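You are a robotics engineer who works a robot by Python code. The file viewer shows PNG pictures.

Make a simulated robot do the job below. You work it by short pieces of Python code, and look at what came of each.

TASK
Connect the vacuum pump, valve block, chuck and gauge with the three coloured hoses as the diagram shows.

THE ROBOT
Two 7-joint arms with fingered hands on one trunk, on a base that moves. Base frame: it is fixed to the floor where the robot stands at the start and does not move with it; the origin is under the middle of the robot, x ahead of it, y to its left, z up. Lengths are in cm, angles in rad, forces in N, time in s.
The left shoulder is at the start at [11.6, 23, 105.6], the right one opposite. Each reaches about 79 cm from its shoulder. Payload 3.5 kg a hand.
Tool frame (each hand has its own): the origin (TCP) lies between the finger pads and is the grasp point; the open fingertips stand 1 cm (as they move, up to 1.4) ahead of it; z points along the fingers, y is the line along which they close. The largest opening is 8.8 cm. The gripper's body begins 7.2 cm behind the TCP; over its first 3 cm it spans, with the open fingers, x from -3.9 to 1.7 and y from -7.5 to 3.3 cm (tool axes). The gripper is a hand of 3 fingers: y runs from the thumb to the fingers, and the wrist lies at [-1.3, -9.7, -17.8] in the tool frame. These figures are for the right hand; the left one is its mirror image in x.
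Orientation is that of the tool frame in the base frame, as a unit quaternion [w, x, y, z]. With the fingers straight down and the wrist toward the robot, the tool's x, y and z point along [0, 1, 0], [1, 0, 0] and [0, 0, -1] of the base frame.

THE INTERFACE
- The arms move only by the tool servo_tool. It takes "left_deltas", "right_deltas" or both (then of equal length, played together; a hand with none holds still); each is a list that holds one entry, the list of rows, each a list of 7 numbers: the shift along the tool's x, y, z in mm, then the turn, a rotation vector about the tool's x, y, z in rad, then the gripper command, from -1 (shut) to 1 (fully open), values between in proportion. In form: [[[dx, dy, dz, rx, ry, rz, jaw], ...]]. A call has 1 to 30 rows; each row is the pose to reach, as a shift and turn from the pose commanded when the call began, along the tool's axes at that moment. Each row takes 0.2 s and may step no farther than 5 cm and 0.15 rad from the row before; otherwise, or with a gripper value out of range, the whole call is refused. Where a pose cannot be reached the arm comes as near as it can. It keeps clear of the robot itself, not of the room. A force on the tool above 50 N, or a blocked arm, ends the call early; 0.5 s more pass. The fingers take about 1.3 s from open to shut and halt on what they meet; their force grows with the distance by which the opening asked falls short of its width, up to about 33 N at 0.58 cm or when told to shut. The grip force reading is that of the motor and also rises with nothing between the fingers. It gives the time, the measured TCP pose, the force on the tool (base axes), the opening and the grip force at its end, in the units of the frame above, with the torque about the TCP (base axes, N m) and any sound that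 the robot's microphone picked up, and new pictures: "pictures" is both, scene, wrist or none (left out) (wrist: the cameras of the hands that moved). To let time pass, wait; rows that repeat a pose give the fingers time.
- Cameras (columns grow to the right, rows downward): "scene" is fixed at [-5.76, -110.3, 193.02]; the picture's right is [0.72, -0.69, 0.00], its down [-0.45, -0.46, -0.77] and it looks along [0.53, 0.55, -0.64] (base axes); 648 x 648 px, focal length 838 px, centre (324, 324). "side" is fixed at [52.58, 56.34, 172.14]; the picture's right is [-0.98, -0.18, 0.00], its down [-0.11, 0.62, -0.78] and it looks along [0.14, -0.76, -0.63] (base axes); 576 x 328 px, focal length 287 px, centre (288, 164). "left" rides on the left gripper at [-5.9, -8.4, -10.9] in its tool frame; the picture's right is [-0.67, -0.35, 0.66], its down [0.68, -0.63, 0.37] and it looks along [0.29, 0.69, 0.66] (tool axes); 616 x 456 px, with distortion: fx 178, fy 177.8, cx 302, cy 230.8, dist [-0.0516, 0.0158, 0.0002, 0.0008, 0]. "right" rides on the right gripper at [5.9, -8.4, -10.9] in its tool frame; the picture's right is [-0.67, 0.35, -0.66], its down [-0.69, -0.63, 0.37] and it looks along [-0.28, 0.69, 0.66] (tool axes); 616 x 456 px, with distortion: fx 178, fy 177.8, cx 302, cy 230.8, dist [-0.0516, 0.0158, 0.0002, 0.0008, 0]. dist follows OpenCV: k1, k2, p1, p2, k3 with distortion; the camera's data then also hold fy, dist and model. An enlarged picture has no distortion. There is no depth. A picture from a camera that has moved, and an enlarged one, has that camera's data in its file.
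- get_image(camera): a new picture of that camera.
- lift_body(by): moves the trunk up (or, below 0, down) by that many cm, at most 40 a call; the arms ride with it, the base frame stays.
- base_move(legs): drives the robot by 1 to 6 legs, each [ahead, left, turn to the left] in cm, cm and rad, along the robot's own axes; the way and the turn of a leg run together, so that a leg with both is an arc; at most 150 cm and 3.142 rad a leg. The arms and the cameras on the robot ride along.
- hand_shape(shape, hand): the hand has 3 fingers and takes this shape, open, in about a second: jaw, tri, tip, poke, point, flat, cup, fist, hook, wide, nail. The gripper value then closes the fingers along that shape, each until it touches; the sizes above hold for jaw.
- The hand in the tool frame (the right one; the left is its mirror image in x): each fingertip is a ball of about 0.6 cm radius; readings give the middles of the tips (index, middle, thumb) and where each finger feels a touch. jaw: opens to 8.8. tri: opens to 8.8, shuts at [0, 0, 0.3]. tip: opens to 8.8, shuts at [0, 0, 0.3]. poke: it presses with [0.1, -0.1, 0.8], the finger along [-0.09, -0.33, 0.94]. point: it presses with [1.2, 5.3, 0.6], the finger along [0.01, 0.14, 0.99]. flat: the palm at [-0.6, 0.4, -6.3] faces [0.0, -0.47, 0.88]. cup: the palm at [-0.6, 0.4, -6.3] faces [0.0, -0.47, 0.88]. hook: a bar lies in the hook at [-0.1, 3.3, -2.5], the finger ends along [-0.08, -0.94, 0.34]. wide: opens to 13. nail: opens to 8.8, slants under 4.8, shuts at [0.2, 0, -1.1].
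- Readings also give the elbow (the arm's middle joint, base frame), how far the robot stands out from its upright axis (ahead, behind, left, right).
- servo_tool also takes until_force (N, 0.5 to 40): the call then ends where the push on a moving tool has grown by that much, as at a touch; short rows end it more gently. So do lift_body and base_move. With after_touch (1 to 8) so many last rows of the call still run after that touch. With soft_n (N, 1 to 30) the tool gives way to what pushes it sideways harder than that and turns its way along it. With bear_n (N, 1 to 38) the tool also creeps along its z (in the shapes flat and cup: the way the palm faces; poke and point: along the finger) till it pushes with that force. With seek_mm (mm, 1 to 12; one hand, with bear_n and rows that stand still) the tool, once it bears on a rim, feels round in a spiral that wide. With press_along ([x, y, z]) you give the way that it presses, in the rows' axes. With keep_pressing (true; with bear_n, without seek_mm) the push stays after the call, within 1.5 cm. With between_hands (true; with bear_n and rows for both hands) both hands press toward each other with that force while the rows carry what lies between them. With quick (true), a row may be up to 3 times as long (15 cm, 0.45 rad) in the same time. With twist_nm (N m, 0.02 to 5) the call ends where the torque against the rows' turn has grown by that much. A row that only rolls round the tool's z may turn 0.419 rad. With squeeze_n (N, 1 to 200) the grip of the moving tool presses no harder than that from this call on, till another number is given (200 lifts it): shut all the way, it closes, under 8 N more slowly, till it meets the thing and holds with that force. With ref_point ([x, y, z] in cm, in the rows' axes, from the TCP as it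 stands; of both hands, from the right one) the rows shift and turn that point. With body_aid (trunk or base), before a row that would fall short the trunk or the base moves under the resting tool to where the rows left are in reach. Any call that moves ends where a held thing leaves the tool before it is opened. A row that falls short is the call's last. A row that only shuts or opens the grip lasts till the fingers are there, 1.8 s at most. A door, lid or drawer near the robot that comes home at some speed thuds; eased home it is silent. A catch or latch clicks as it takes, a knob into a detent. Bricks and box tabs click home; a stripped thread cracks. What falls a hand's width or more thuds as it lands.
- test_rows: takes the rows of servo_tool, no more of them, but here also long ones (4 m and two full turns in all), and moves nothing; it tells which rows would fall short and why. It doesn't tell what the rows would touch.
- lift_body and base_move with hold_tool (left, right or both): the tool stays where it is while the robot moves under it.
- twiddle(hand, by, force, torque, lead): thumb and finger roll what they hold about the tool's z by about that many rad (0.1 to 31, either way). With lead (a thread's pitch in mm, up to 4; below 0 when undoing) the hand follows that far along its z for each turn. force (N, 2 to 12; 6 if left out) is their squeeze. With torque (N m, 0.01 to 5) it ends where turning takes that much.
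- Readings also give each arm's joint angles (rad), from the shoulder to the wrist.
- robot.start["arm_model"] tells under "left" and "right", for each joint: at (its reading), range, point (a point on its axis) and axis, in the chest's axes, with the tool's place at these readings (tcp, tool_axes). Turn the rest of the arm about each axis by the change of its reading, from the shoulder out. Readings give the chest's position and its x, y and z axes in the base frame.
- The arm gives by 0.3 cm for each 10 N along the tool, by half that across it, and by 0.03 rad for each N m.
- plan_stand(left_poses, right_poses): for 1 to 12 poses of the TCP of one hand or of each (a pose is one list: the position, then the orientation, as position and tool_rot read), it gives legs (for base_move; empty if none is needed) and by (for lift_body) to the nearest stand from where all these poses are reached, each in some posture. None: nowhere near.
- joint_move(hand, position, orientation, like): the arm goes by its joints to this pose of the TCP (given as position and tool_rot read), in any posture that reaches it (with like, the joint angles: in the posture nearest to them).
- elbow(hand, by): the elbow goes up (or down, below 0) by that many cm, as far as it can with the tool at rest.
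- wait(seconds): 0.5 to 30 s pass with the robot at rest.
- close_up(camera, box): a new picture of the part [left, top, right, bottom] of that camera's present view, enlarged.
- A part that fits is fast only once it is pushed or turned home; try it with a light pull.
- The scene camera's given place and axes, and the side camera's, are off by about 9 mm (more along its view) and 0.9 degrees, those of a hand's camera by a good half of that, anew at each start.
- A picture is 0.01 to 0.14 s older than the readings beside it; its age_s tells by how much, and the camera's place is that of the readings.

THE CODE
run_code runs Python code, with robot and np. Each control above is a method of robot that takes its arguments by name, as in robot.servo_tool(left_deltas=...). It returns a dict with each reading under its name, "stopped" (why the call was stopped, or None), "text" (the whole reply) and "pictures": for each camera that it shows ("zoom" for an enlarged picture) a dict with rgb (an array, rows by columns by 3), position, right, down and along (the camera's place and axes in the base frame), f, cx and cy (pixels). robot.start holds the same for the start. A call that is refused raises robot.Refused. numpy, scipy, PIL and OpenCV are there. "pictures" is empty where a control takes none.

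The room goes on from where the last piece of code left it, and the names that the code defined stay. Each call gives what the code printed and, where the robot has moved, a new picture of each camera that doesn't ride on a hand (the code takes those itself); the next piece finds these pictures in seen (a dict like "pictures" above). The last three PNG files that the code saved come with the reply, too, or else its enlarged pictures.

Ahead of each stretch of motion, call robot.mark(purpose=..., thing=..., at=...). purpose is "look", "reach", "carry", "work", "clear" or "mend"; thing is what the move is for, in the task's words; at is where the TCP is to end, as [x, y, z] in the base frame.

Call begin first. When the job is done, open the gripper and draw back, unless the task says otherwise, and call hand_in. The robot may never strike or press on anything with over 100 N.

Request:
begin()

```text
The code runs in /workdir/runs/start0.
time: 0.0
left_position: [54.2, 17.96, 122.03]
left_tool_rot: [0.0, 0.707, 0.707, 0.0]
left_ft_force: [1.0, 0.4, 0.0]
left_ft_torque: [0.01, -0.03, -0.01]
left_opening: 8.77
left_grasp_force: 0.0
left_shape: jaw
left_fingertips: [[-0.52, 4.94, 0.19], [0.89, 4.97, 0.32], [0.01, -5.01, 0.1]]
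left_joint angles: [2.377, 1.157, -1.129, 1.468, 2.388, -2.241, 1.653]
left_elbow: [31.42, 38.39, 122.91]
right_position: [38.4, -12.75, 123.55]
right_tool_rot: [0.0, 0.707, 0.707, 0.0]
right_ft_force: [-0.7, -0.5, 0.3]
right_ft_torque: [0.02, -0.02, -0.03]
right_opening: 8.77
right_grasp_force: 0.0
right_shape: jaw
right_fingertips: [[0.53, 4.9, 0.21], [-0.9, 4.97, 0.26], [-0.04, -4.98, 0.1]]
right_joint angles: [2.728, 1.237, -1.243, 1.834, -2.084, 2.36, -2.766]
right_elbow: [24.98, -39.19, 127.52]
trunk travel left (down, up): [-12.5, 33.0]
robot x, y, heading: [-0.08, 0.07, -0.004]
stands out: [60.6, 23.8, 45.4, 45.6]
chest position: [5.81, -0.0, 103.96]
chest axes: [[0.9585, 0.0, -0.2851], [0.0, 1.0, -0.0001], [0.2851, 0.0001, 0.9585]]
at 0 s; pictures: scene, side
```

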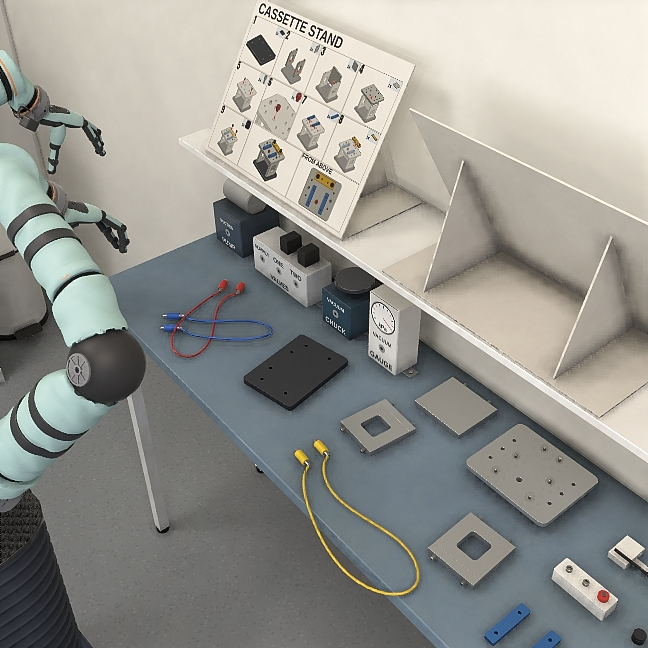

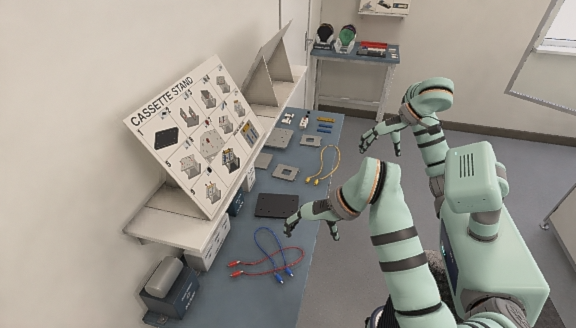

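```python
import os, json
from PIL import Image
print(robot.start.keys())
print(robot.start['arm_model'])
def save(p,name):
    Image.fromarray(np.array(p['rgb']).astype(np.uint8)).save(name)
z=robot.close_up(camera='scene',box=[200,170,420,390]); z1=z['pictures']['zoom']; save(z1,'a.png'); print({k:v for k,v in z1.items() if k!='rgb'}, z1['rgb'].shape)
z=robot.close_up(camera='scene',box=[140,250,300,410]); z2=z['pictures']['zoom']; save(z2,'b.png')
z=robot.close_up(camera='side',box=[110,0,410,328]); z3=z['pictures']['zoom']; save(z3,'c.png')
```

```text
dict_keys(['stopped', 'text', 'time', 'left_position', 'left_tool_rot', 'left_ft_force', 'left_ft_torque', 'left_opening', 'left_grasp_force', 'left_shape', 'left_fingertips', 'left_joint angles', 'left_elbow', 'right_position', 'right_tool_rot', 'right_ft_force', 'right_ft_torque', 'right_opening', 'right_grasp_force', 'right_shape', 'right_fingertips', 'right_joint angles', 'right_elbow', 'trunk travel left (down, up)', 'robot x, y, heading', 'stands out', 'chest position', 'chest axes', 'pictures', 'arm_model'])
{'left': {'at': [2.37696, 1.15768, -1.12888, 1.46782, 2.38813, -2.24013, 1.65318], 'range': [[-1.15192, 2.96706], [-0.40143, 2.56563], [-2.56563, 2.56563], [0.03491, 2.51327], [-2.86234, 2.86234], [-2.86234, 2.86234], [-3.00197, 3.00197]], 'point': [[3.58, 17.29, 0.04], [4.94, 23.02, 3.32], [9.01, 28.29, 9.43], [18.97, 38.27, 25.36], [22.12, 33.46, 33.04], [26.16, 19.19, 45.61], [30.59, 19.19, 42.36]], 'axis': [[0.0012, -0.9553, -0.2956], [-0.7242, -0.2046, 0.6585], [-0.4503, -0.583, -0.6764], [0.878, -0.1513, -0.4541], [-0.2078, 0.7341, -0.6465], [-0.9139, 0.0706, -0.3998], [-0.8061, -0.0001, 0.5917]], 'slides': [False, False, False, False, False, False, False], 'tcp': [40.55, 17.93, 31.37], 'tool_axes': [[-0.0006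, 1.0, -0.0006], [0.9577, 0.0007, 0.2877], [0.2877, -0.0004, -0.9577]]}, 'right': {'at': [2.72708, 1.23691, -1.24302, 1.83417, -2.08462, 2.35916, -2.76687], 'range': [[-1.15192, 2.96706], [-0.40143, 2.56563], [-2.56563, 2.56563], [0.03491, 2.51327], [-2.86234, 2.86234], [-2.86234, 2.86234], [-3.00197, 3.00197]], 'point': [[3.58, -17.31, 0.03], [4.36, -22.92, 3.68], [6.49, -28.43, 10.52], [11.49, -39.03, 28.28], [11.68, -31.8, 34.58], [10.68, -14.07, 42.49], [15.11, -14.06, 39.23]], 'axis': [[-0.0011, -0.9554, 0.2954], [0.9168, -0.119, -0.3812], [0.2356, -0.6097, 0.7569], [-0.9718, -0.1397, 0.19], [-0.0516, 0.9121, 0.4067], [0.2143, 0.8063, -0.5513], [0.8055, 0.001, -0.5926]], 'slides': [False, False, False, False, False, False, False], 'tcp': [25.06, -12.78, 28.23], 'tool_axes': [[-0.0008, 1.0, 0.0006], [0.958, 0.0006, 0.2866], [0.2866, 0.0008, -0.9581]]}}
{'position': array([  -5.76, -110.3 ,  193.02]), 'right': array([ 0.7197, -0.6943,  0.    ]), 'down': array([-0.4464, -0.4627, -0.7659]), 'along': array([ 0.5317,  0.5512, -0.643 ]), 'f': 2469.3, 'cx': 365.2, 'cy': 453.6, 'age_s': 0.028} (648, 648, 3)
at 0 s; pictures: a.png, b.png, c.png
```

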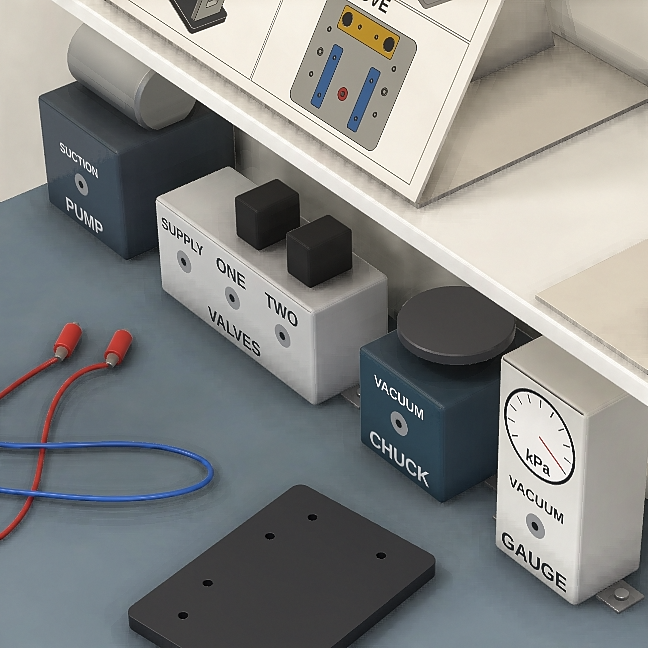

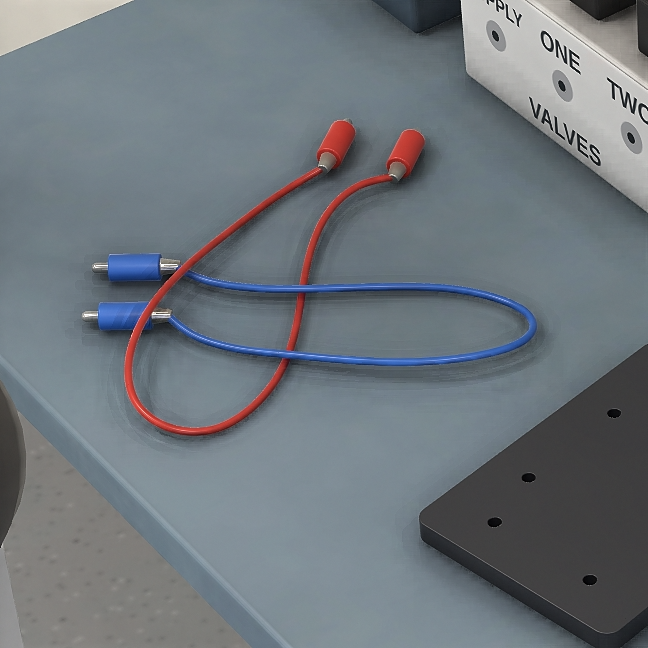

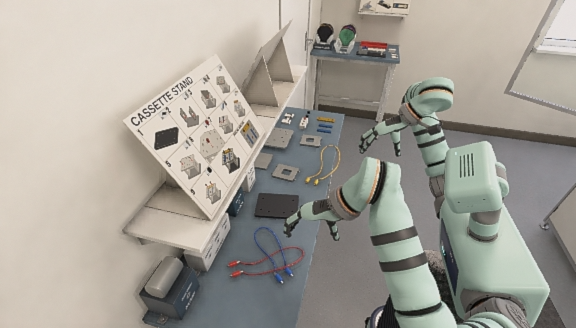

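```python
pl=robot.get_image(camera='left')['pictures']['left']; save(pl,'a.png')
pr=robot.get_image(camera='right')['pictures']['right']; save(pr,'b.png')
print({k:v for k,v in pl.items() if k!='rgb'});print({k:v for k,v in pr.items() if k!='rgb'})
z=robot.close_up(camera='side',box=[200,0,360,160]); z3=z['pictures']['zoom']; save(z3,'c.png'); print(z3['rgb'].shape)
```

```text
{'position': array([ 45.82,  12.1 , 133.04]), 'right': array([-0.351 , -0.6707, -0.6534]), 'down': array([-0.6307,  0.6852, -0.3644]), 'along': array([ 0.6921,  0.2841, -0.6634]), 'f': 178.0, 'cx': 302.0, 'cy': 230.8, 'fy': 177.8, 'dist': array([-0.0516,  0.0158,  0.0002,  0.0008,  0.    ]), 'model': 'radial', 'age_s': 0.031}
{'position': array([ 30.06,  -6.94, 134.33]), 'right': array([ 0.3508, -0.6698,  0.6545]), 'down': array([-0.6289, -0.6863, -0.3653]), 'along': array([ 0.6938, -0.2835, -0.662 ]), 'f': 178.0, 'cx': 302.0, 'cy': 230.8, 'fy': 177.8, 'dist': array([-0.0516,  0.0158,  0.0002,  0.0008,  0.    ]), 'model': 'radial', 'age_s': 0.022}
(328, 576, 3)
at 0 s; pictures: a.png, b.png, c.png
```

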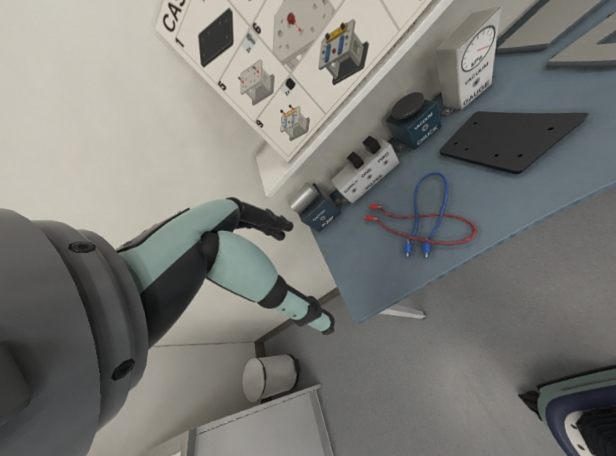

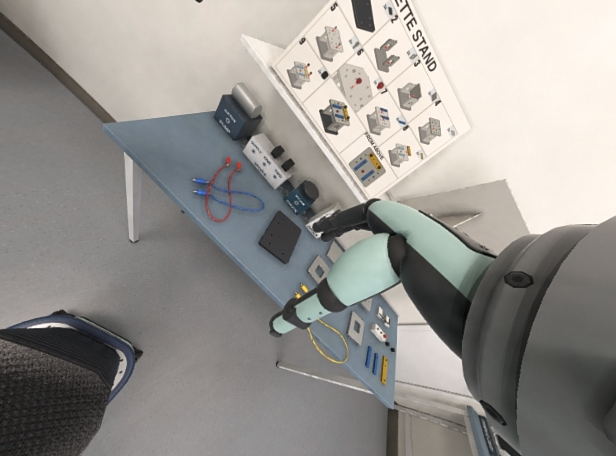

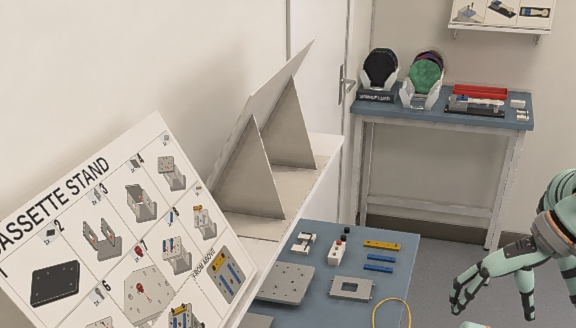

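```python
z=robot.close_up(camera='side',box=[330,0,430,57]); save(z['pictures']['zoom'],'a.png')
z=robot.close_up(camera='scene',box=[340,90,648,460]); zs=z['pictures']['zoom']; save(zs,'b.png')
z=robot.close_up(camera='right',box=[330,100,560,270]); save(z['pictures']['zoom'],'c.png')
```

```text
at 0 s; pictures: a.png, b.png, c.png
```

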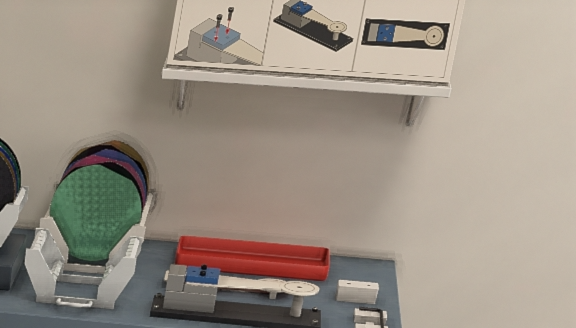

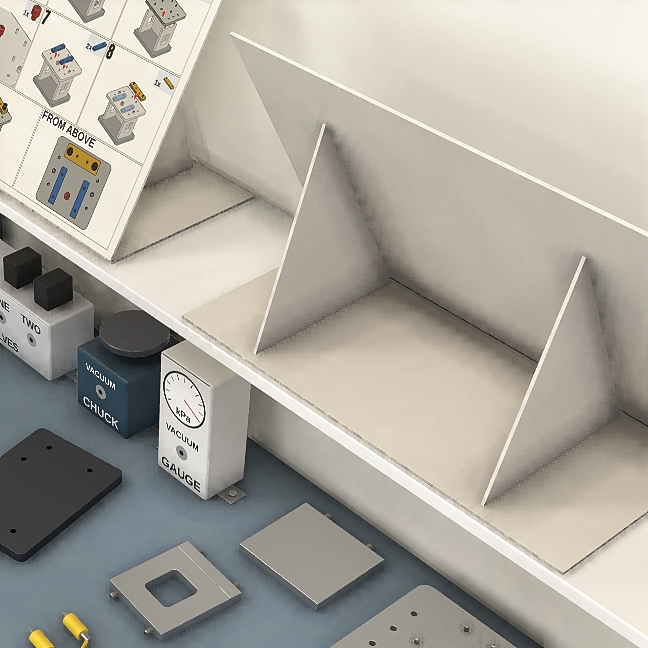

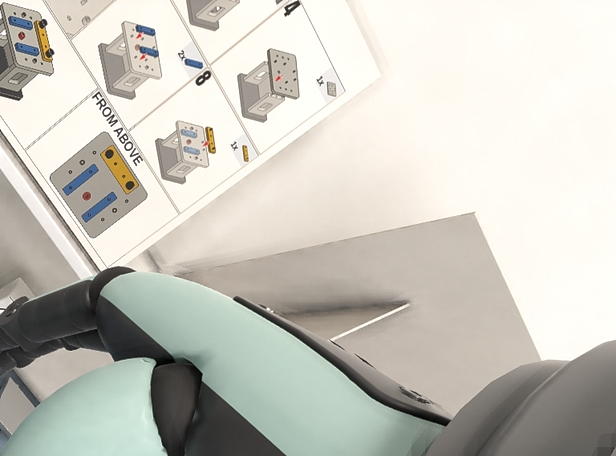

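```python
import cv2
from scipy.spatial.transform import Rotation as Rot
np.set_printoptions(precision=2,suppress=True,linewidth=160)
def ray(p,u,v):
    f=p['f']; fy=p.get('fy',f)
    if p.get('dist') is not None:
        K=np.array([[f,0,p['cx']],[0,fy,p['cy']],[0,0,1.]])
        xy=cv2.undistortPointsIter(np.array([[[u,v]]],float),K,np.array(p['dist'],float),None,None,(3,100,1e-9))[0,0]
    else: xy=np.array([(u-p['cx'])/f,(v-p['cy'])/fy])
    d=xy[0]*np.array(p['right'])+xy[1]*np.array(p['down'])+np.array(p['along'])
    return np.array(p['position'],float),d/np.linalg.norm(d)
def proj(p,X):
    d=np.array(X,float)-p['position']; x=d@p['right']/(d@p['along']); y=d@p['down']/(d@p['along'])
    if p.get('dist') is not None:
        k1,k2,p1,p2,k3=p['dist']; r2=x*x+y*y; s=1+k1*r2+k2*r2*r2+k3*r2**3
        x,y=x*s+2*p1*x*y+p2*(r2+2*x*x), y*s+p1*(r2+2*y*y)+2*p2*x*y
    return np.array([p['f']*x+p['cx'],p.get('fy',p['f'])*y+p['cy']])
def tri(*obs):
    A=np.zeros((3,3));b=np.zeros(3);R=[ray(*o) for o in obs]
    for o,d in R:
        M=np.eye(3)-np.outer(d,d);A+=M;b+=M@o
    X=np.linalg.solve(A,b)
    return X,np.array([np.linalg.norm(np.cross(X-o,d)) for o,d in R])
def onp(p,u,v,ax,val):
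    o,d=ray(p,u,v); return o+d*(val-o[ax])/d[ax]
S0=robot.start['pictures']['scene']; D0=robot.start['pictures']['side']
print('board2 top left',tri((S0,410,110),(z3,251,112),(pr,*[0,0]))[0] if 0 else tri((S0,410,110),(z3,251,112)))
print('board2 top right',tri((z3,315,39),(pr,508,180)))
print('board1 top right',tri((S0,416,65),(z3,157,111),(pr,471,128)))
print('board1 bot right',tri((S0,341,239),(pr,370,200)))
print('shelf left front corner',tri((S0,179,140),(D0,123,231),(pr,240,35),(pl,266,195)))
print('table left front',tri((pr,103,124),(pl,358,322)))
print('red1',tri((z2,337,143),(D0,234,264),(pr,228,161),(pl,374,207)))
print('red2',tri((z2,406,153),(D0,234,264),(pr,238,166),(pl,374,207)))
print('red1b',tri((z2,337,143),(D0,236,274),(pr,228,161),(pl,371,218)))
print('blue1',tri((z2,134,267),(D0,279,279),(pr,198,181),(pl,408,248)))
print('blue2',tri((z2,125,316),(D0,290,272),(pr,198,192),(pl,426,249)))
print('gauge port',tri((z1,535,525),(pl,476,82)))
print('chuck port',tri((z1,399,423),(pl,425,130),(pr,295,200)))
print('pump port',tri((z1,82,184),(pr,229,123),(pl,320,216)))
for n,uv in dict(supply=(184,262),one=(232,297),two=(283,335)).items(): print(n,onp(z1,*uv,0,80))
```

```text
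board2 top left (array([ 79.35, -39.36, 139.71]), array([0.32, 0.32]))
board2 top right (array([ 70.08, -36.64, 146.54]), array([5.17, 5.17]))
board1 top right (array([ 91.13, -30.11, 141.87]), array([1.4 , 0.4 , 1.28]))
board1 bot right (array([ 76.99, -28.75, 115.66]), array([1.37, 1.37]))
shelf left front corner (array([ 88.64,  25.47, 113.53]), array([ 6.82, 10.11,  1.63,  2.18]))
table left front (array([57.12, 30.75, 86.15]), array([0.3, 0.3]))
red1 (array([79.12,  8.14, 85.35]), array([2.01, 1.21, 1.76, 0.95]))
red2 (array([81.31,  6.6 , 83.51]), array([1.33, 0.87, 1.27, 0.91]))
red1b (array([79.31,  9.85, 83.44]), array([1.29, 0.67, 1.39, 0.73]))
blue1 (array([64.96,  9.02, 83.11]), array([1.11, 0.81, 1.1 , 0.6 ]))
blue2 (array([62.01,  6.17, 83.25]), array([1.26, 1.05, 1.17, 0.75]))
gauge port (array([ 84.97, -32.38,  87.6 ]), array([0.51, 0.51]))
chuck port (array([ 87.01, -17.67,  87.26]), array([1.21, 0.5 , 1.68]))
pump port (array([92.05, 21.95, 86.09]), array([1.99, 1.09, 1.18]))
supply [80.   -3.74 95.56]
one [80.   -8.61 95.21]
two [ 80.   -13.62  94.78]
at 0 s; pictures: none, as the robot has not moved
```

```python
def zoom(cam,box,name=None):
    p=robot.close_up(camera=cam,box=[int(b) for b in box])['pictures']['zoom']; p['cam']=cam
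    if name: save(p,name)
    return p
za=zoom('left',[290,110,450,230],'a.png')
zb=zoom('right',[200,80,340,220],'b.png')
zc=zoom('side',[200,185,340,295],'c.png')
for p in (za,zb,zc): print({k:v for k,v in p.items() if k!='rgb'},p['rgb'].shape)
```

```text
{'position': array([ 45.82,  12.1 , 133.04]), 'right': array([-0.35, -0.67, -0.65]), 'down': array([-0.63,  0.69, -0.36]), 'along': array([ 0.69,  0.28, -0.66]), 'f': 648.6, 'cx': 50.1, 'cy': 458.3, 'age_s': 0.031, 'cam': 'left'} (456, 616, 3)
{'position': array([ 30.06,  -6.94, 134.33]), 'right': array([ 0.35, -0.67,  0.65]), 'down': array([-0.63, -0.69, -0.37]), 'along': array([ 0.69, -0.28, -0.66]), 'f': 554.1, 'cx': 412.6, 'cy': 489.3, 'age_s': 0.022, 'cam': 'right'} (456, 616, 3)
{'position': array([ 52.58,  56.34, 172.14]), 'right': array([-0.98, -0.18,  0.  ]), 'down': array([-0.11,  0.62, -0.78]), 'along': array([ 0.14, -0.76, -0.63]), 'f': 855.2, 'cx': 341.7, 'cy': -62.6, 'age_s': 0.024, 'cam': 'side'} (328, 576, 3)
at 0 s; pictures: a.png, b.png, c.png
```

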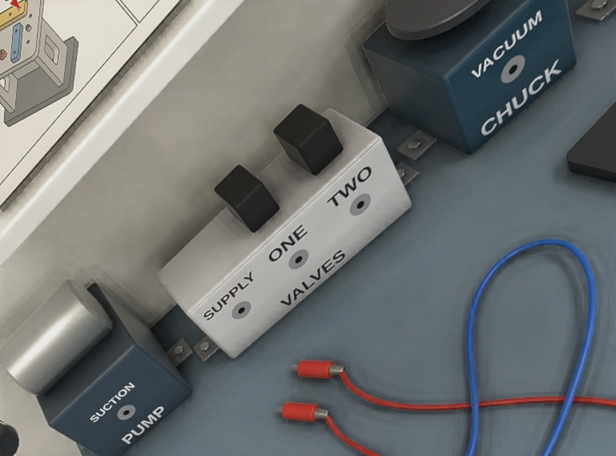

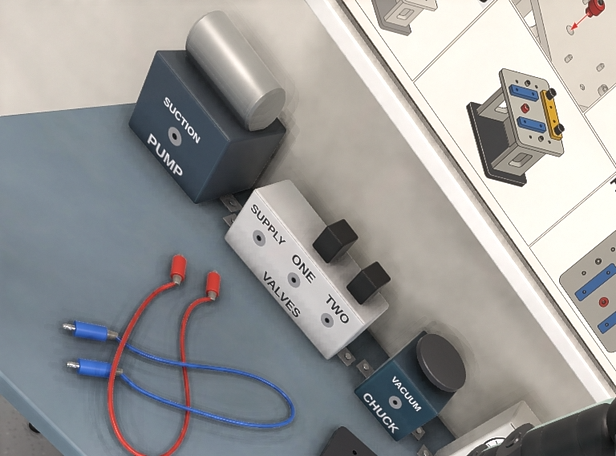

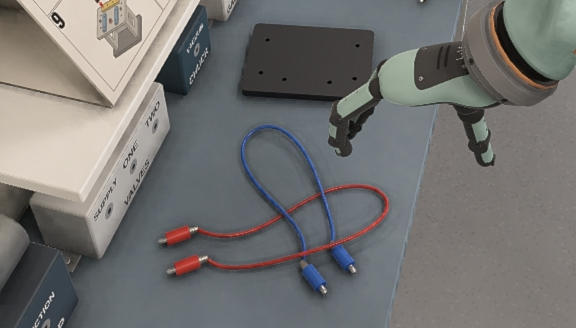

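```python
zd=zoom('left',[420,0,616,180],'a.png')
ze=zoom('right',[245,200,405,390],'b.png')
zf=zoom('side',[245,100,405,195],'c.png')
```

```text
at 0 s; pictures: a.png, b.png, c.png
```

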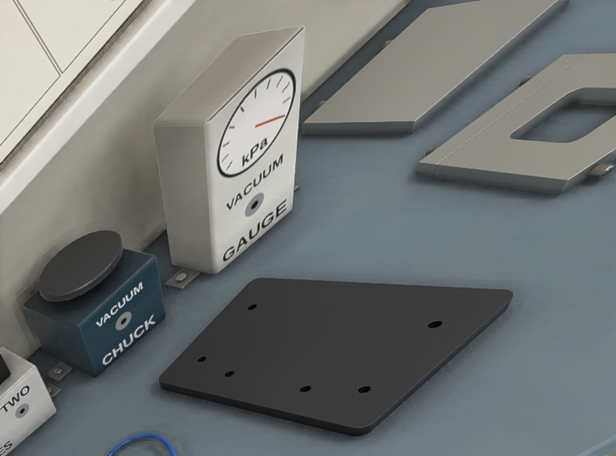

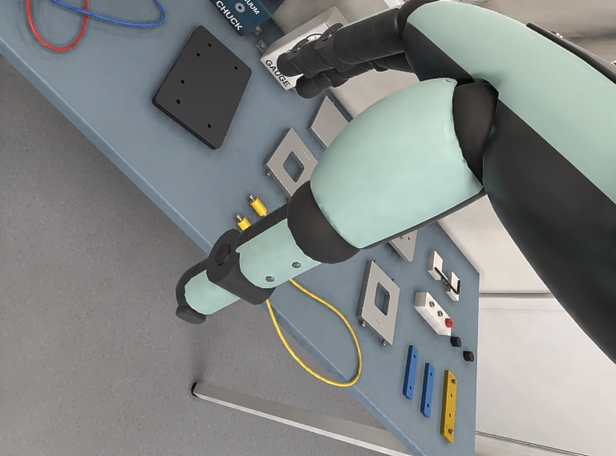

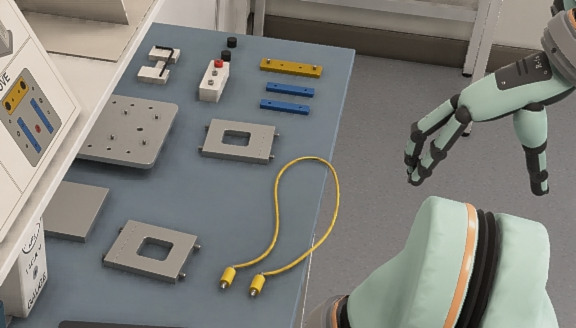

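```python
zg=zoom('scene',[230,310,450,530],'a.png')
zh=zoom('scene',[20,105,180,265],'b.png')
zi=zoom('scene',[420,420,648,648],'c.png')
```

```text
at 0 s; pictures: a.png, b.png, c.png
```

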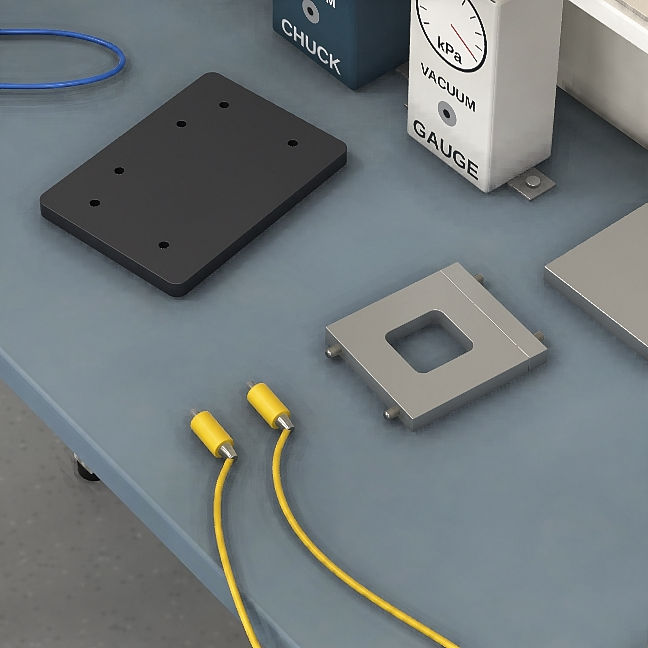

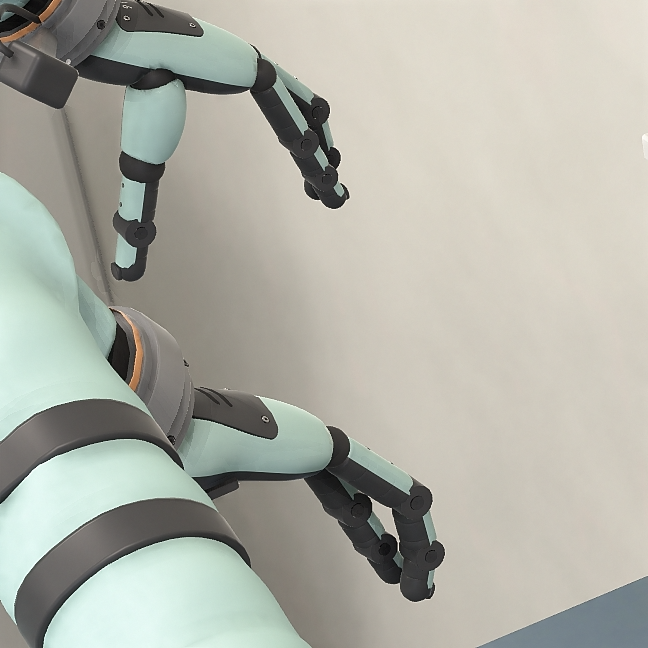

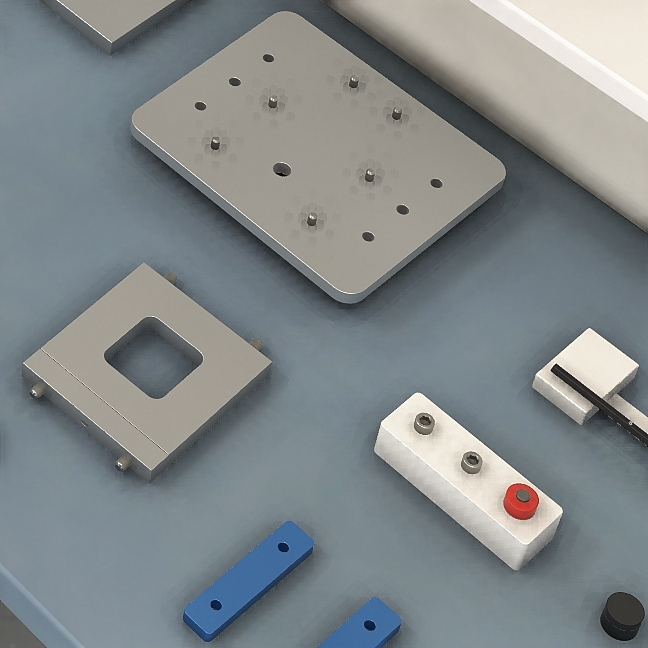

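```python
from scipy.optimize import least_squares
for p in (z1,z2,zs,S0): p['cam']='scene'
for p in (z3,D0): p['cam']='side'
pl['cam']='left'; pr['cam']='right'
OBS={
'pump':[(z1,82,184),(za,126,412),(zb,175,136)],
'supply':[(z1,184,262),(z2,495,36),(za,241,310),(zb,259,238),(zc,110,211)],
'one':[(z1,232,297),(z2,562,86),(za,298,259),(zb,294,280),(zc,133,167)],
'two':[(z1,283,335),(z2,631,137),(za,360,205),(zb,327,320),(zc,155,126),(zd,22,411)],
'chuck':[(z1,399,423),(za,513,69),(zb,395,403),(zc,197,47),(zd,124,321),(zg,311,10)],
'gauge':[(z1,535,525),(zd,254,205),(zg,447,113)],
'h1':[(zg,224,104),(z1,312,517),(zd,202,359),(ze,209,45),(zc,262,72)],
'h2':[(zg,181,124),(zd,229,373),(ze,197,57),(zc,284,78)],
'h3':[(zg,119,170),(zd,305,389),(ze,181,84),(zc,331,81)],
'h4':[(zg,95,203),(zd,364,389),(ze,179,101),(zc,354,76)],
'h5':[(zg,163,245),(zd,435,324),(ze,209,125),(zc,357,45)],
'h6':[(zg,292,143),(zd,252,307),(ze,236,69),(zc,267,40)],
'redA':[(z2,337,143),(za,302,412),(zb,178,267),(zc,188,265)],
'redB':[(z2,406,153),(za,315,369),(zb,213,283),(zc,178,235)],
'blueA':[(z2,134,267),(zb,93,332),(zc,313,277)],
'blueB':[(z2,125,316),(zb,95,368),(zc,342,257)],
'yelA':[(zg,211,431),(zf,257,284)],
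'yelB':[(zg,268,402),(zf,228,277),(ze,258,206)],
'knob':[(zi,522,496),(zf,219,63),(ze,449,323)],
'bighole':[(zi,282,170),(zf,140,129)],
'b2tl':[(zs,231,33),(z3,251,112)],
'b1tr':[(S0,416,65),(z3,157,111),(pr,471,128)],
'tablecorner':[(pr,103,124),(pl,358,322)],
}
KNOWN=[((49.19,17.97,121.93),[(zh,128,268),(zc,486,156),(pl,327,325)]),((33.42,-12.79,123.45),[(zf,540,186),(ze,192,306)])]
CAMS=['scene','side','left','right']
COR={c:np.zeros(6) for c in CAMS}
def fix(p,cor=None):
    c=(cor or COR)[p['cam']]
    R=np.array([p['right'],p['down'],p['along']],float).T
    U,_,Vt=np.linalg.svd(R);R=U@Vt
    R2=R@Rot.from_rotvec(c[:3]).as_matrix()
    q={k:v for k,v in p.items()}
    q['position']=np.array(p['position'])+R@c[3:]; q['right'],q['down'],q['along']=R2.T
    return q
def BA(verbose=True):
    global COR,PT
    names=list(OBS); X0=[tri(*[(fix(p),u,v) for p,u,v in OBS[n]])[0] for n in names]
    def res(x,lab=False):
        cor={c:x[6*i:6*i+6] for i,c in enumerate(CAMS)}; r=[];L=[]; cache={}
        def F(p):
            if id(p) not in cache: cache[id(p)]=fix(p,cor)
            return cache[id(p)]
        for i,n in enumerate(names):
            X=x[24+3*i:27+3*i]
            for p,u,v in OBS[n]:
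                e=(proj(F(p),X)-(u,v))/1.2; r+=list(e); L.append((n,p['cam'],e*1.2))
        for X,ob in KNOWN:
            for p,u,v in ob:
                e=(proj(F(p),X)-(u,v)); s=0.25*p['f']/np.linalg.norm(np.array(X)-p['position']); r+=list(e/max(s,1.5)); L.append(('known',p['cam'],e))
        for c in CAMS:
            k=1 if c in('scene','side') else 0.55
            r+=list(cor[c][:3]/(0.009*k))+list(cor[c][3:]/(k*np.array([.55,.55,.9])))
        return L if lab else np.array(r)
    x0=np.concatenate([COR[c] for c in CAMS]+X0)
    s=least_squares(res,x0,loss='soft_l1',f_scale=2,x_scale='jac')
    COR={c:s.x[6*i:6*i+6] for i,c in enumerate(CAMS)}; PT={n:s.x[24+3*i:27+3*i] for i,n in enumerate(names)}
    C=np.linalg.inv(s.jac.T@s.jac); sd=np.sqrt(np.diag(C))
    if verbose:
        for c in CAMS: print(c,np.degrees(COR[c][:3]),COR[c][3:])
        for i,n in enumerate(names): print(n,PT[n],'+-',sd[24+3*i:27+3*i])
        for n,c,e in res(s.x,True):
            if np.linalg.norm(e)>2.5: print('  res',n,c,e)
BA()
```

```text
scene [ 1.03 -0.37 -0.03] [-0.71  0.31 -0.21]
side [ 0.02  0.32 -0.15] [-0.34 -0.17 -0.44]
left [-0.03 -0.17 -0.22] [ 0.17 -0.24 -0.22]
right [-0.01 -0.31 -0.56] [-0.4  -0.47 -0.18]
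pump [88.42 21.52 89.62] +- [0.39 0.28 0.41]
supply [87.16  7.96 89.7 ] +- [0.32 0.22 0.36]
one [86.69  2.01 89.74] +- [0.31 0.21 0.35]
two [86.18 -3.95 89.79] +- [0.31 0.21 0.35]
chuck [ 85.02 -16.94  89.93] +- [0.31 0.23 0.34]
gauge [ 83.83 -30.6   90.  ] +- [0.31 0.27 0.35]
h1 [ 76.62 -17.29  86.79] +- [0.28 0.23 0.34]
h2 [ 73.34 -16.76  86.72] +- [0.26 0.23 0.34]
h3 [ 67.37 -17.35  86.71] +- [0.24 0.22 0.33]
h4 [ 64.32 -18.63  86.72] +- [0.23 0.23 0.33]
h5 [ 64.84 -24.53  86.78] +- [0.24 0.24 0.33]
h6 [ 77.22 -23.23  86.79] +- [0.28 0.24 0.35]
redA [77.94 10.53 85.9 ] +- [0.29 0.21 0.37]
redB [80.11  7.32 85.89] +- [0.29 0.21 0.36]
blueA [64.05  9.31 85.86] +- [0.23 0.21 0.34]
blueB [61.42  6.48 85.81] +- [0.22 0.2  0.34]
yelA [ 56.9  -37.56  86.23] +- [0.24 0.29 0.36]
yelB [ 60.78 -38.21  86.25] +- [0.25 0.29 0.35]
knob [ 68.72 -87.88  88.61] +- [0.37 0.5  0.46]
bighole [ 77.83 -66.86  88.01] +- [0.38 0.41 0.44]
b2tl [ 78.96 -37.76 141.81] +- [0.39 0.43 0.34]
b1tr [ 90.77 -28.52 142.61] +- [0.35 0.33 0.29]
tablecorner [56.69 30.95 86.19] +- [0.47 0.7  1.13]
  res b2tl side [-2.28 -9.43]
  res known scene [-4.43 -9.19]
  res known left [ 5.02 -0.7 ]
  res known right [ 2.29 -4.96]
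at 0 s; pictures: none, as the robot has not moved
```

```python
def T(*obs): return tri(*[(fix(p),u,v) for p,u,v in obs])
def O(p,u,v,ax,val): return onp(fix(p),u,v,ax,val)
zj=zoom('side',[100,150,260,290],'a.png')
zk=zoom('right',[215,10,335,110],'b.png')
zl=zoom('scene',[160,100,290,230],'c.png')
print(T((S0,341,239),(pr,370,200)))
```

```text
(array([ 76.39, -26.96, 116.64]), array([0.42, 0.42]))
at 0 s; pictures: a.png, b.png, c.png
```

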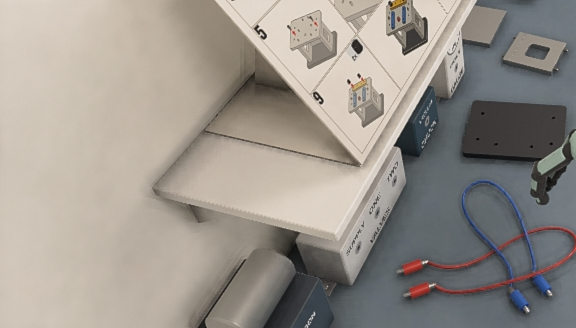

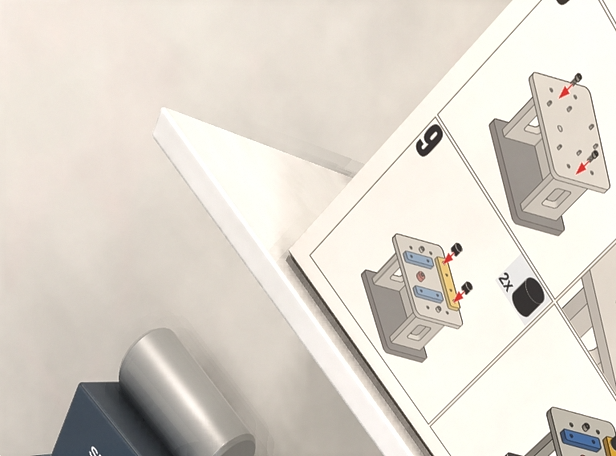

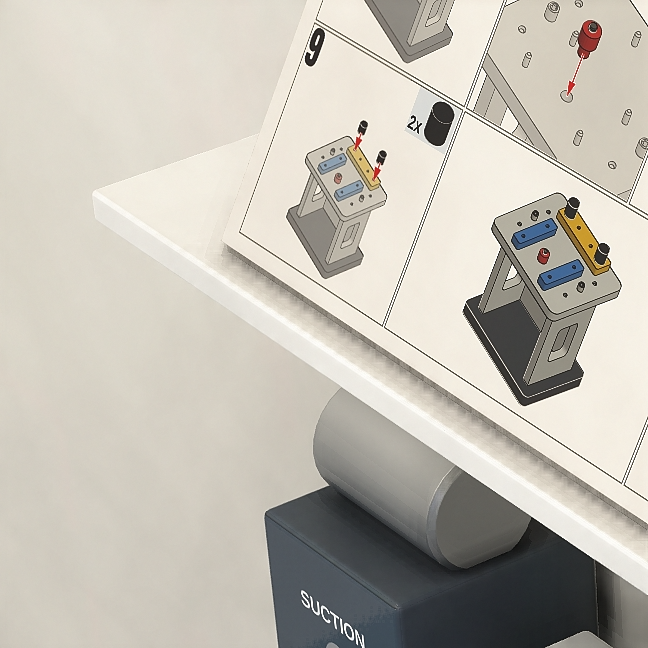

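```python
c,e=T((zj,336,232),(zk,163,108),(zl,93,193)); print('shelf front-left top',c,e)
print('shelf front-left bottom',T((zj,335,240),(zk,154,133),(zl,95,218)))
print('board1 bl',T((zj,361,163),(zk,288,254),(zl,223,241)))
zt=c[2]
print('shelf back-left',O(zj,153,186,2,zt))
print('shelf front edge pts',O(zs,0,198,2,zt),O(zs,620,648,2,zt),O(S0,648,447,2,zt))
print('stand2 base corners',O(zs,182,315,2,zt+.3),O(zs,565,570,2,zt+.3),'back',O(zs,392,280,2,zt+.3),O(zs,620,412,2,zt+.3))
print('stand1 base back',O(zs,255,197,2,zt+.3),O(zj,205,131,2,zt+.3))
print('b2 tl',T((zs,231,33),(z3,251,112)), 'tr',O(z3,315,39,2,142.3),O(zs,648,231,2,142.3))
print('shelf right end',O(z3,345,135,2,zt))
print('table front edge',O(z2,0,355,2,85),O(z2,290,648,2,85),O(zg,0,345,2,85),O(zg,300,648,2,85),O(zf,355,49,2,85),O(pr,103,124,2,85))
print('table back',O(zi,648,230,2,85),O(zi,340,0,2,85))
```

```text
shelf front-left top [ 79.    22.26 115.99] [0.12 0.1  0.16]
shelf front-left bottom (array([ 79.19,  22.43, 114.79]), array([0.2 , 0.06, 0.24]))
board1 bl (array([ 79.55,  14.2 , 116.56]), array([0.21, 0.08, 0.13]))
shelf back-left [100.04  20.42 115.99]
shelf front edge pts [ 76.61 -10.73 115.99] [ 67.72 -85.99 115.99] [ 71.04 -86.24 115.99]
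stand2 base corners [ 74.63 -37.88 116.29] [ 71.3  -79.34 116.29] back [ 92.79 -47.58 116.29] [ 90.58 -72.5  116.29]
stand1 base back [ 94.95 -28.87 116.29] [ 98.79  12.67 116.29]
b2 tl (array([ 78.96, -37.37, 141.1 ]), array([0.75, 0.75])) tr [ 75.18 -80.14 142.3 ] [ 75.47 -76.79 142.3 ]
shelf right end [ 69.43 -96.39 115.99]
table front edge [55.65  9.17 85.  ] [ 53.41 -17.12  85.  ] [ 53.12 -22.81  85.  ] [ 50.67 -51.36  85.  ] [  46.11 -103.61   85.  ] [57.2 31.9 85. ]
table back [ 91.63 -82.7   85.  ] [ 94.22 -59.87  85.  ]
at 0 s; pictures: none, as the robot has not moved
```

```python
A5=np.radians(-5.0); EU=np.array([np.cos(A5),np.sin(A5),0]); EV=np.array([-np.sin(A5),np.cos(A5),0]); EZ=np.array([0,0,1.])
def uvz(X): X=np.array(X); return np.stack([X@EU,X@EV,X@EZ],-1)
def W(u,v,z): return u*EU+v*EV+z*EZ
def q2R(q): return Rot.from_quat([q[1],q[2],q[3],q[0]]).as_matrix()
def R2q(R): q=Rot.from_matrix(R).as_quat(); return [float(q[3]),float(q[0]),float(q[1]),float(q[2])]
AM=robot.start['arm_model']
def rod(a,t):
    K=np.array([[0,-a[2],a[1]],[a[2],0,-a[0]],[-a[1],a[0],0]]); return np.eye(3)+np.sin(t)*K+(1-np.cos(t))*K@K
for h in AM:
    m=AM[h]; m['P']=np.array(m['point'],float); m['A']=np.array(m['axis'],float); m['A']/=np.linalg.norm(m['A'],axis=1)[:,None]
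    U,_,Vt=np.linalg.svd(np.array(m['tool_axes']).T); m['R']=U@Vt; m['lo'],m['hi']=np.array(m['range']).T
def fk(h,q,ch):
    m=AM[h]; R=ch[1].copy(); t=ch[0].copy(); P=[];A=[]
    for i in range(7):
        P.append(R@m['P'][i]+t); A.append(R@m['A'][i])
        Ri=rod(m['A'][i],q[i]-m['at'][i]); t=t+R@(m['P'][i]-Ri@m['P'][i]); R=R@Ri
    return R@np.array(m['tcp'])+t,R@m['R'],np.array(P),np.array(A)
def chest(s): return np.array(s['chest position'],float),np.array(s['chest axes'],float).T
def ik(h,p,R,ch,q0,it=60,cen=0.0):
    m=AM[h]; q=np.array(q0,float)
    for k in range(it):
        pp,RR,P,A=fk(h,q,ch); e=np.r_[(p-pp)/20,Rot.from_matrix(R@RR.T).as_rotvec()]
        if np.linalg.norm(e)<1e-3 and (cen==0 or k>10): break
        J=np.vstack([np.cross(A,pp-P).T/20,A.T]); Ji=J.T@np.linalg.inv(J@J.T+1e-3*np.eye(6)); dq=Ji@e
        if cen:
            mid=(m['lo']+m['hi'])/2; hw=(m['hi']-m['lo'])/2; dq+= (np.eye(7)-Ji@J)@(-cen*((q-mid)/hw)**5)
        n=np.abs(dq).max(); q=np.clip(q+dq*min(1,0.3/max(n,1e-9)),m['lo']+.02,m['hi']-.02)
    return q,np.linalg.norm(e)
st=robot.start
for h in('left','right'):
    p,R,P,A=fk(h,st[h+'_joint angles'],chest(st)); print(h,p,st[h+'_position'],'sh',P[1],'el',P[3],'wr',P[5])
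CAMT={'right':(np.array([5.9,-8.4,-10.9]),np.array([[-0.67,0.35,-0.66],[-0.69,-0.63,0.37],[-0.28,0.69,0.66]]).T),
      'left':(np.array([-5.9,-8.4,-10.9]),np.array([[-0.67,-0.35,0.66],[0.68,-0.63,0.37],[0.29,0.69,0.66]]).T)}
def handcam(h,p,R):
    c,Rc=CAMT[h]; M=R@Rc
    return dict(position=p+R@c,right=M[:,0],down=M[:,1],along=M[:,2],f=178.,fy=177.8,cx=302.,cy=230.8,dist=pr['dist'],cam=h)
# hand spheres (right hand, tool frame): x,y,z,r
HS=np.array([[0,-5,0,1],[0,5,0,1.6],[0,5.3,-3,2],[0,-4.5,-4,1.5],[0,3,-7,2.4],[0,-4,-8,2.4],[-1,-1,-9.5,3],[-1.3,-5.5,-12.3,4.6],[-1.3,-9.7,-17.8,5],[5.9,-9.2,-11.7,3.0]])
b2=[uvz((78.96,-37.6,142)),uvz((75.2,-80,142))]; print(b2)
V1,V2=b2[0][1],b2[1][1]
grid=np.array([W(82+14.5*a,V1+(V2-V1)*b,142-25.7*a) for a in np.linspace(.06,.97,6) for b in np.linspace(.03,.97,7)])
from matplotlib.path import Path
```

```text
left [ 53.62  17.92 122.45] [54.2, 17.96, 122.03] sh [ 11.49  23.02 105.73] el [ 31.23  38.26 122.86] wr [ 43.89  19.16 140.21]
right [ 37.84 -12.77 123.89] [38.4, -12.75, 123.55] sh [ 11.04 -22.92 106.25] el [ 24.87 -39.03 127.81] wr [ 28.13 -14.07 141.66]
[array([ 81.94, -30.58, 142.  ]), array([ 81.89, -73.14, 142.  ])]
Traceback (most recent call last):
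  File "code11", line 42, in <module>
    from matplotlib.path import Path
ModuleNotFoundError: No module named 'matplotlib'
at 0 s; pictures: none, as the robot has not moved
```

```python
def hs(h,p,R):
    S=HS.copy()
    if h=='left': S[:,0]*=-1
    return S[:,:3]@R.T+p,S[:,3]
def segd2(p,a,b):
    p=np.atleast_2d(p); d=b-a; t=np.clip((p-a)@d/(d@d),0,1); return np.linalg.norm(p-a-t[:,None]*d,axis=1)
def boxd(U,lo,hi): return np.linalg.norm(np.maximum(0,np.maximum(np.array(lo)-U,U-np.array(hi))),axis=1)
def room_clear(C,r):
    U=uvz(C); out={}
    out['wall']=(97.9-U[:,0]-r).min()
    d=segd2(U[:,[0,2]],np.array([82,142.3]),np.array([96.5,116.3])); dv=np.maximum(0,np.maximum(U[:,1]+30.5,-73.2-U[:,1])); out['b2']=(np.hypot(d,dv)-r).min()
    out['b2s']=(boxd(U,[77.5,-66,116],[86,-38,136])-r).min()
    d=segd2(U[:,[0,2]],np.array([92.9,142.6]),np.array([78,116.3])); dv=np.maximum(0,np.maximum(U[:,1]-21.2,-20.6-U[:,1])); out['b1']=(np.hypot(d,dv)-r).min()
    out['shelf']=(boxd(U,[76.7,-90,114.7],[98,29.2,116])-r).min()
    return out
def armS(h,q,ch):
    p,R,P,A=fk(h,q,ch); C=[P[1]+(P[3]-P[1])*t for t in np.linspace(.3,1,5)]+[P[3]+(P[5]-P[3])*t for t in np.linspace(.15,1,7)]
    return np.array(C),np.r_[np.full(5,6.5),np.linspace(6,5,7)]
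def view(h,p,R):
    c=handcam(h,p,R); C,r=hs(h,p,R); ok=0
    for X in grid:
        d=X-c['position']
        if d@c['along']<0.35*np.linalg.norm(d): continue
        u,v=proj(c,X)
        if not(10<u<606 and 10<v<446): continue
        if (segd2(C[:-1],c['position'],X)-r[:-1]).min()<0.2: continue
        ok+=1
    cu=uvz(c['position']); return ok/len(grid),(cu[0]-82)*.871+(cu[2]-142)*.491,cu
R0=q2R(st['right_tool_rot'])
rng=np.random.default_rng(0); res=[]
for k in range(15000):
    R=Rot.from_euler('z',-rng.uniform(20,130),degrees=True).as_matrix()@R0@Rot.from_euler('xy',[rng.uniform(-50,40),rng.uniform(-50,50)],degrees=True).as_matrix()
    cp=W(rng.uniform(88,91.5),rng.uniform(-55,-25),rng.uniform(146,160)); p=cp-R@CAMT['right'][0]
    cl=min(room_clear(*hs('right',p,R)).values())
    if cl<3.3: continue
    f,d,cu=view('right',p,R)
    if f<0.97 or d<11: continue
    w=p+R@np.array([-1.3,-9.7,-17.8]); ang=np.degrees(Rot.from_matrix(R@R0.T).magnitude())
    res.append((np.linalg.norm(w-np.array([30,-23,135]))+0.15*ang,ang,cl,f,d,cu,p,R,w))
res.sort(key=lambda r:r[0]); print(len(res))
for r in res[:10]: print(np.array(r[:5]),r[5],'tcp',r[6],'wrist',r[8],'axis',r[7]@np.array([0,.6,.8]),'x',r[7][:,0])
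for r in res[:3]:
    print(robot.plan_stand(right_poses=[[*map(float,r[6]),*R2q(r[7])]])['text'])
```

```text
60
[69.79 60.25  4.02  0.98 13.77] [ 88.87 -25.42 157.86] tcp [ 84.39 -46.23 150.98] wrist [ 80.98 -33.42 166.37] axis [ 0.2  -0.74 -0.65] x [ 0.81  0.5  -0.32]
[72.36 87.02  3.76  1.   13.05] [ 88.18 -33.05 157.62] tcp [ 78.6  -49.54 147.42] wrist [ 78.34 -39.55 165.1 ] axis [-0.04 -0.62 -0.79] x [ 0.99  0.05 -0.09]
[72.65 92.37  3.32  1.   13.68] [ 90.   -25.35 155.67] tcp [ 80.08 -43.22 147.44] wrist [ 81.2 -30.2 163. ] axis [-0.11 -0.74 -0.66] x [ 0.99 -0.04 -0.12]
[ 73.81 108.7    3.78   1.    14.41] [ 90.78 -27.09 155.78] tcp [ 80.73 -44.66 147.11] wrist [ 81.11 -29.43 160.56] axis [-0.12 -0.82 -0.56] x [ 0.95 -0.27  0.18]
[73.84 59.45  3.62  0.98 14.12] [ 89.41 -25.6  157.61] tcp [ 82.86 -45.86 150.51] wrist [ 85.02 -34.78 167.39] axis [-0.03 -0.66 -0.75] x [ 0.62  0.58 -0.53]
[73.92 91.98  3.58  1.   13.9 ] [ 88.63 -30.83 158.54] tcp [ 78.25 -45.87 147.82] wrist [ 79.27 -37.45 166.28] axis [-0.11 -0.54 -0.83] x [ 0.99 -0.03 -0.11]
[ 74.25 100.04   3.99   1.    14.19] [ 88.83 -31.48 158.77] tcp [ 78.51 -46.38 147.88] wrist [ 78.87 -36.54 165.64] axis [-0.1  -0.59 -0.8 ] x [ 0.98 -0.17  0.  ]
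[74.69 60.92  3.94  1.   12.9 ] [ 88.29 -27.6  157.13] tcp [ 81.5  -48.28 151.1 ] wrist [ 85.55 -36.45 167.11] axis [-0.1  -0.69 -0.72] x [ 0.47  0.6  -0.65]
[74.9  99.89  5.39  1.   14.75] [ 89.03 -29.66 159.58] tcp [ 78.45 -44.82 149.13] wrist [ 79.5  -34.64 166.68] axis [-0.13 -0.61 -0.78] x [ 0.98 -0.17 -0.03]
[75.2  92.23  4.82  1.   14.88] [ 89.94 -30.85 158.23] tcp [ 79.05 -46.87 148.55] wrist [ 80.97 -36.97 166.19] axis [-0.15 -0.61 -0.78] x [ 0.99 -0.03 -0.16]
legs: [[30.0, 0.0, 0.0], [0.0, 0.0, 0.524]]
by: 30.0
legs: [[30.0, -15.0, 0.0], [0.0, 0.0, 0.262]]
by: 30.0
legs: [[30.0, 0.0, 0.0], [0.0, 0.0, 0.524]]
by: 30.0
at 0 s; pictures: scene, side
```

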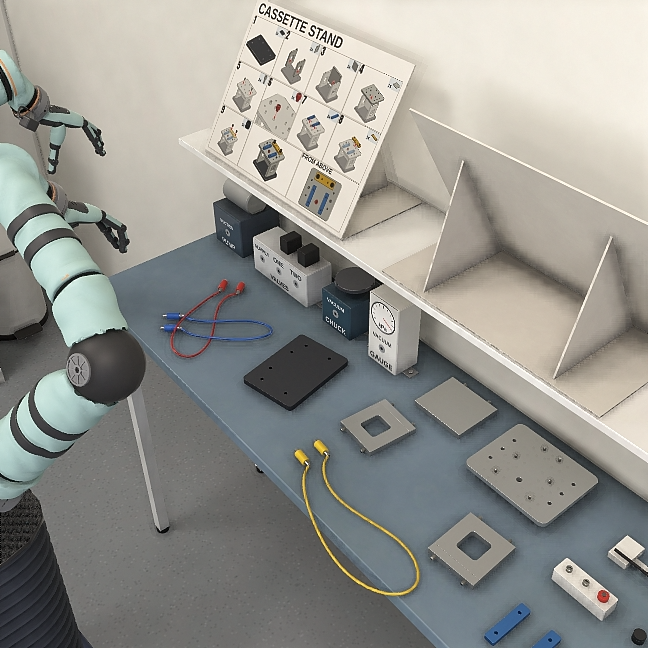

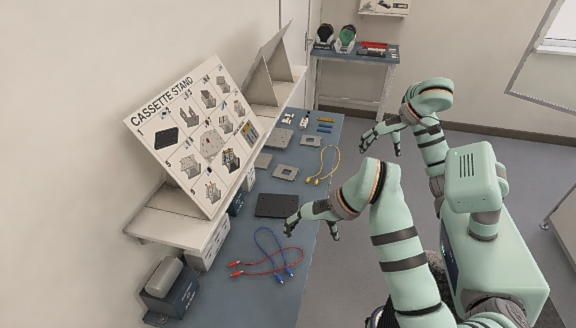

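```python
zm=zoom('right',[0,100,300,456],'a.png')
zn=zoom('left',[330,230,616,456],'b.png')
zo=zoom('scene',[0,340,310,648],'c.png')
print('leg foot',O(S0,163,530,2,0),O(pr,134,241,2,0),O(pl,424,316,2,0))
for z in (10,20,30): print(z,O(pr,139,352,2,z),O(pr,110,395,2,z),O(pl,521,397,2,z),O(pl,540,415,2,z))
```

```text
leg foot [61.51 27.72  0.  ] [60.52 27.12  0.  ] [59.75 27.    0.  ]
10 [ 22.13 -17.28  10.  ] [  7.69 -20.43  10.  ] [22.18 17.98 10.  ] [17.74 17.7  10.  ]
20 [ 22.77 -16.39  20.  ] [  9.49 -19.29  20.  ] [24.09 17.47 20.  ] [20.02 17.22 20.  ]
30 [ 23.41 -15.51  30.  ] [ 11.29 -18.16  30.  ] [26.01 16.97 30.  ] [22.29 16.73 30.  ]
at 0 s; pictures: a.png, b.png, c.png
```

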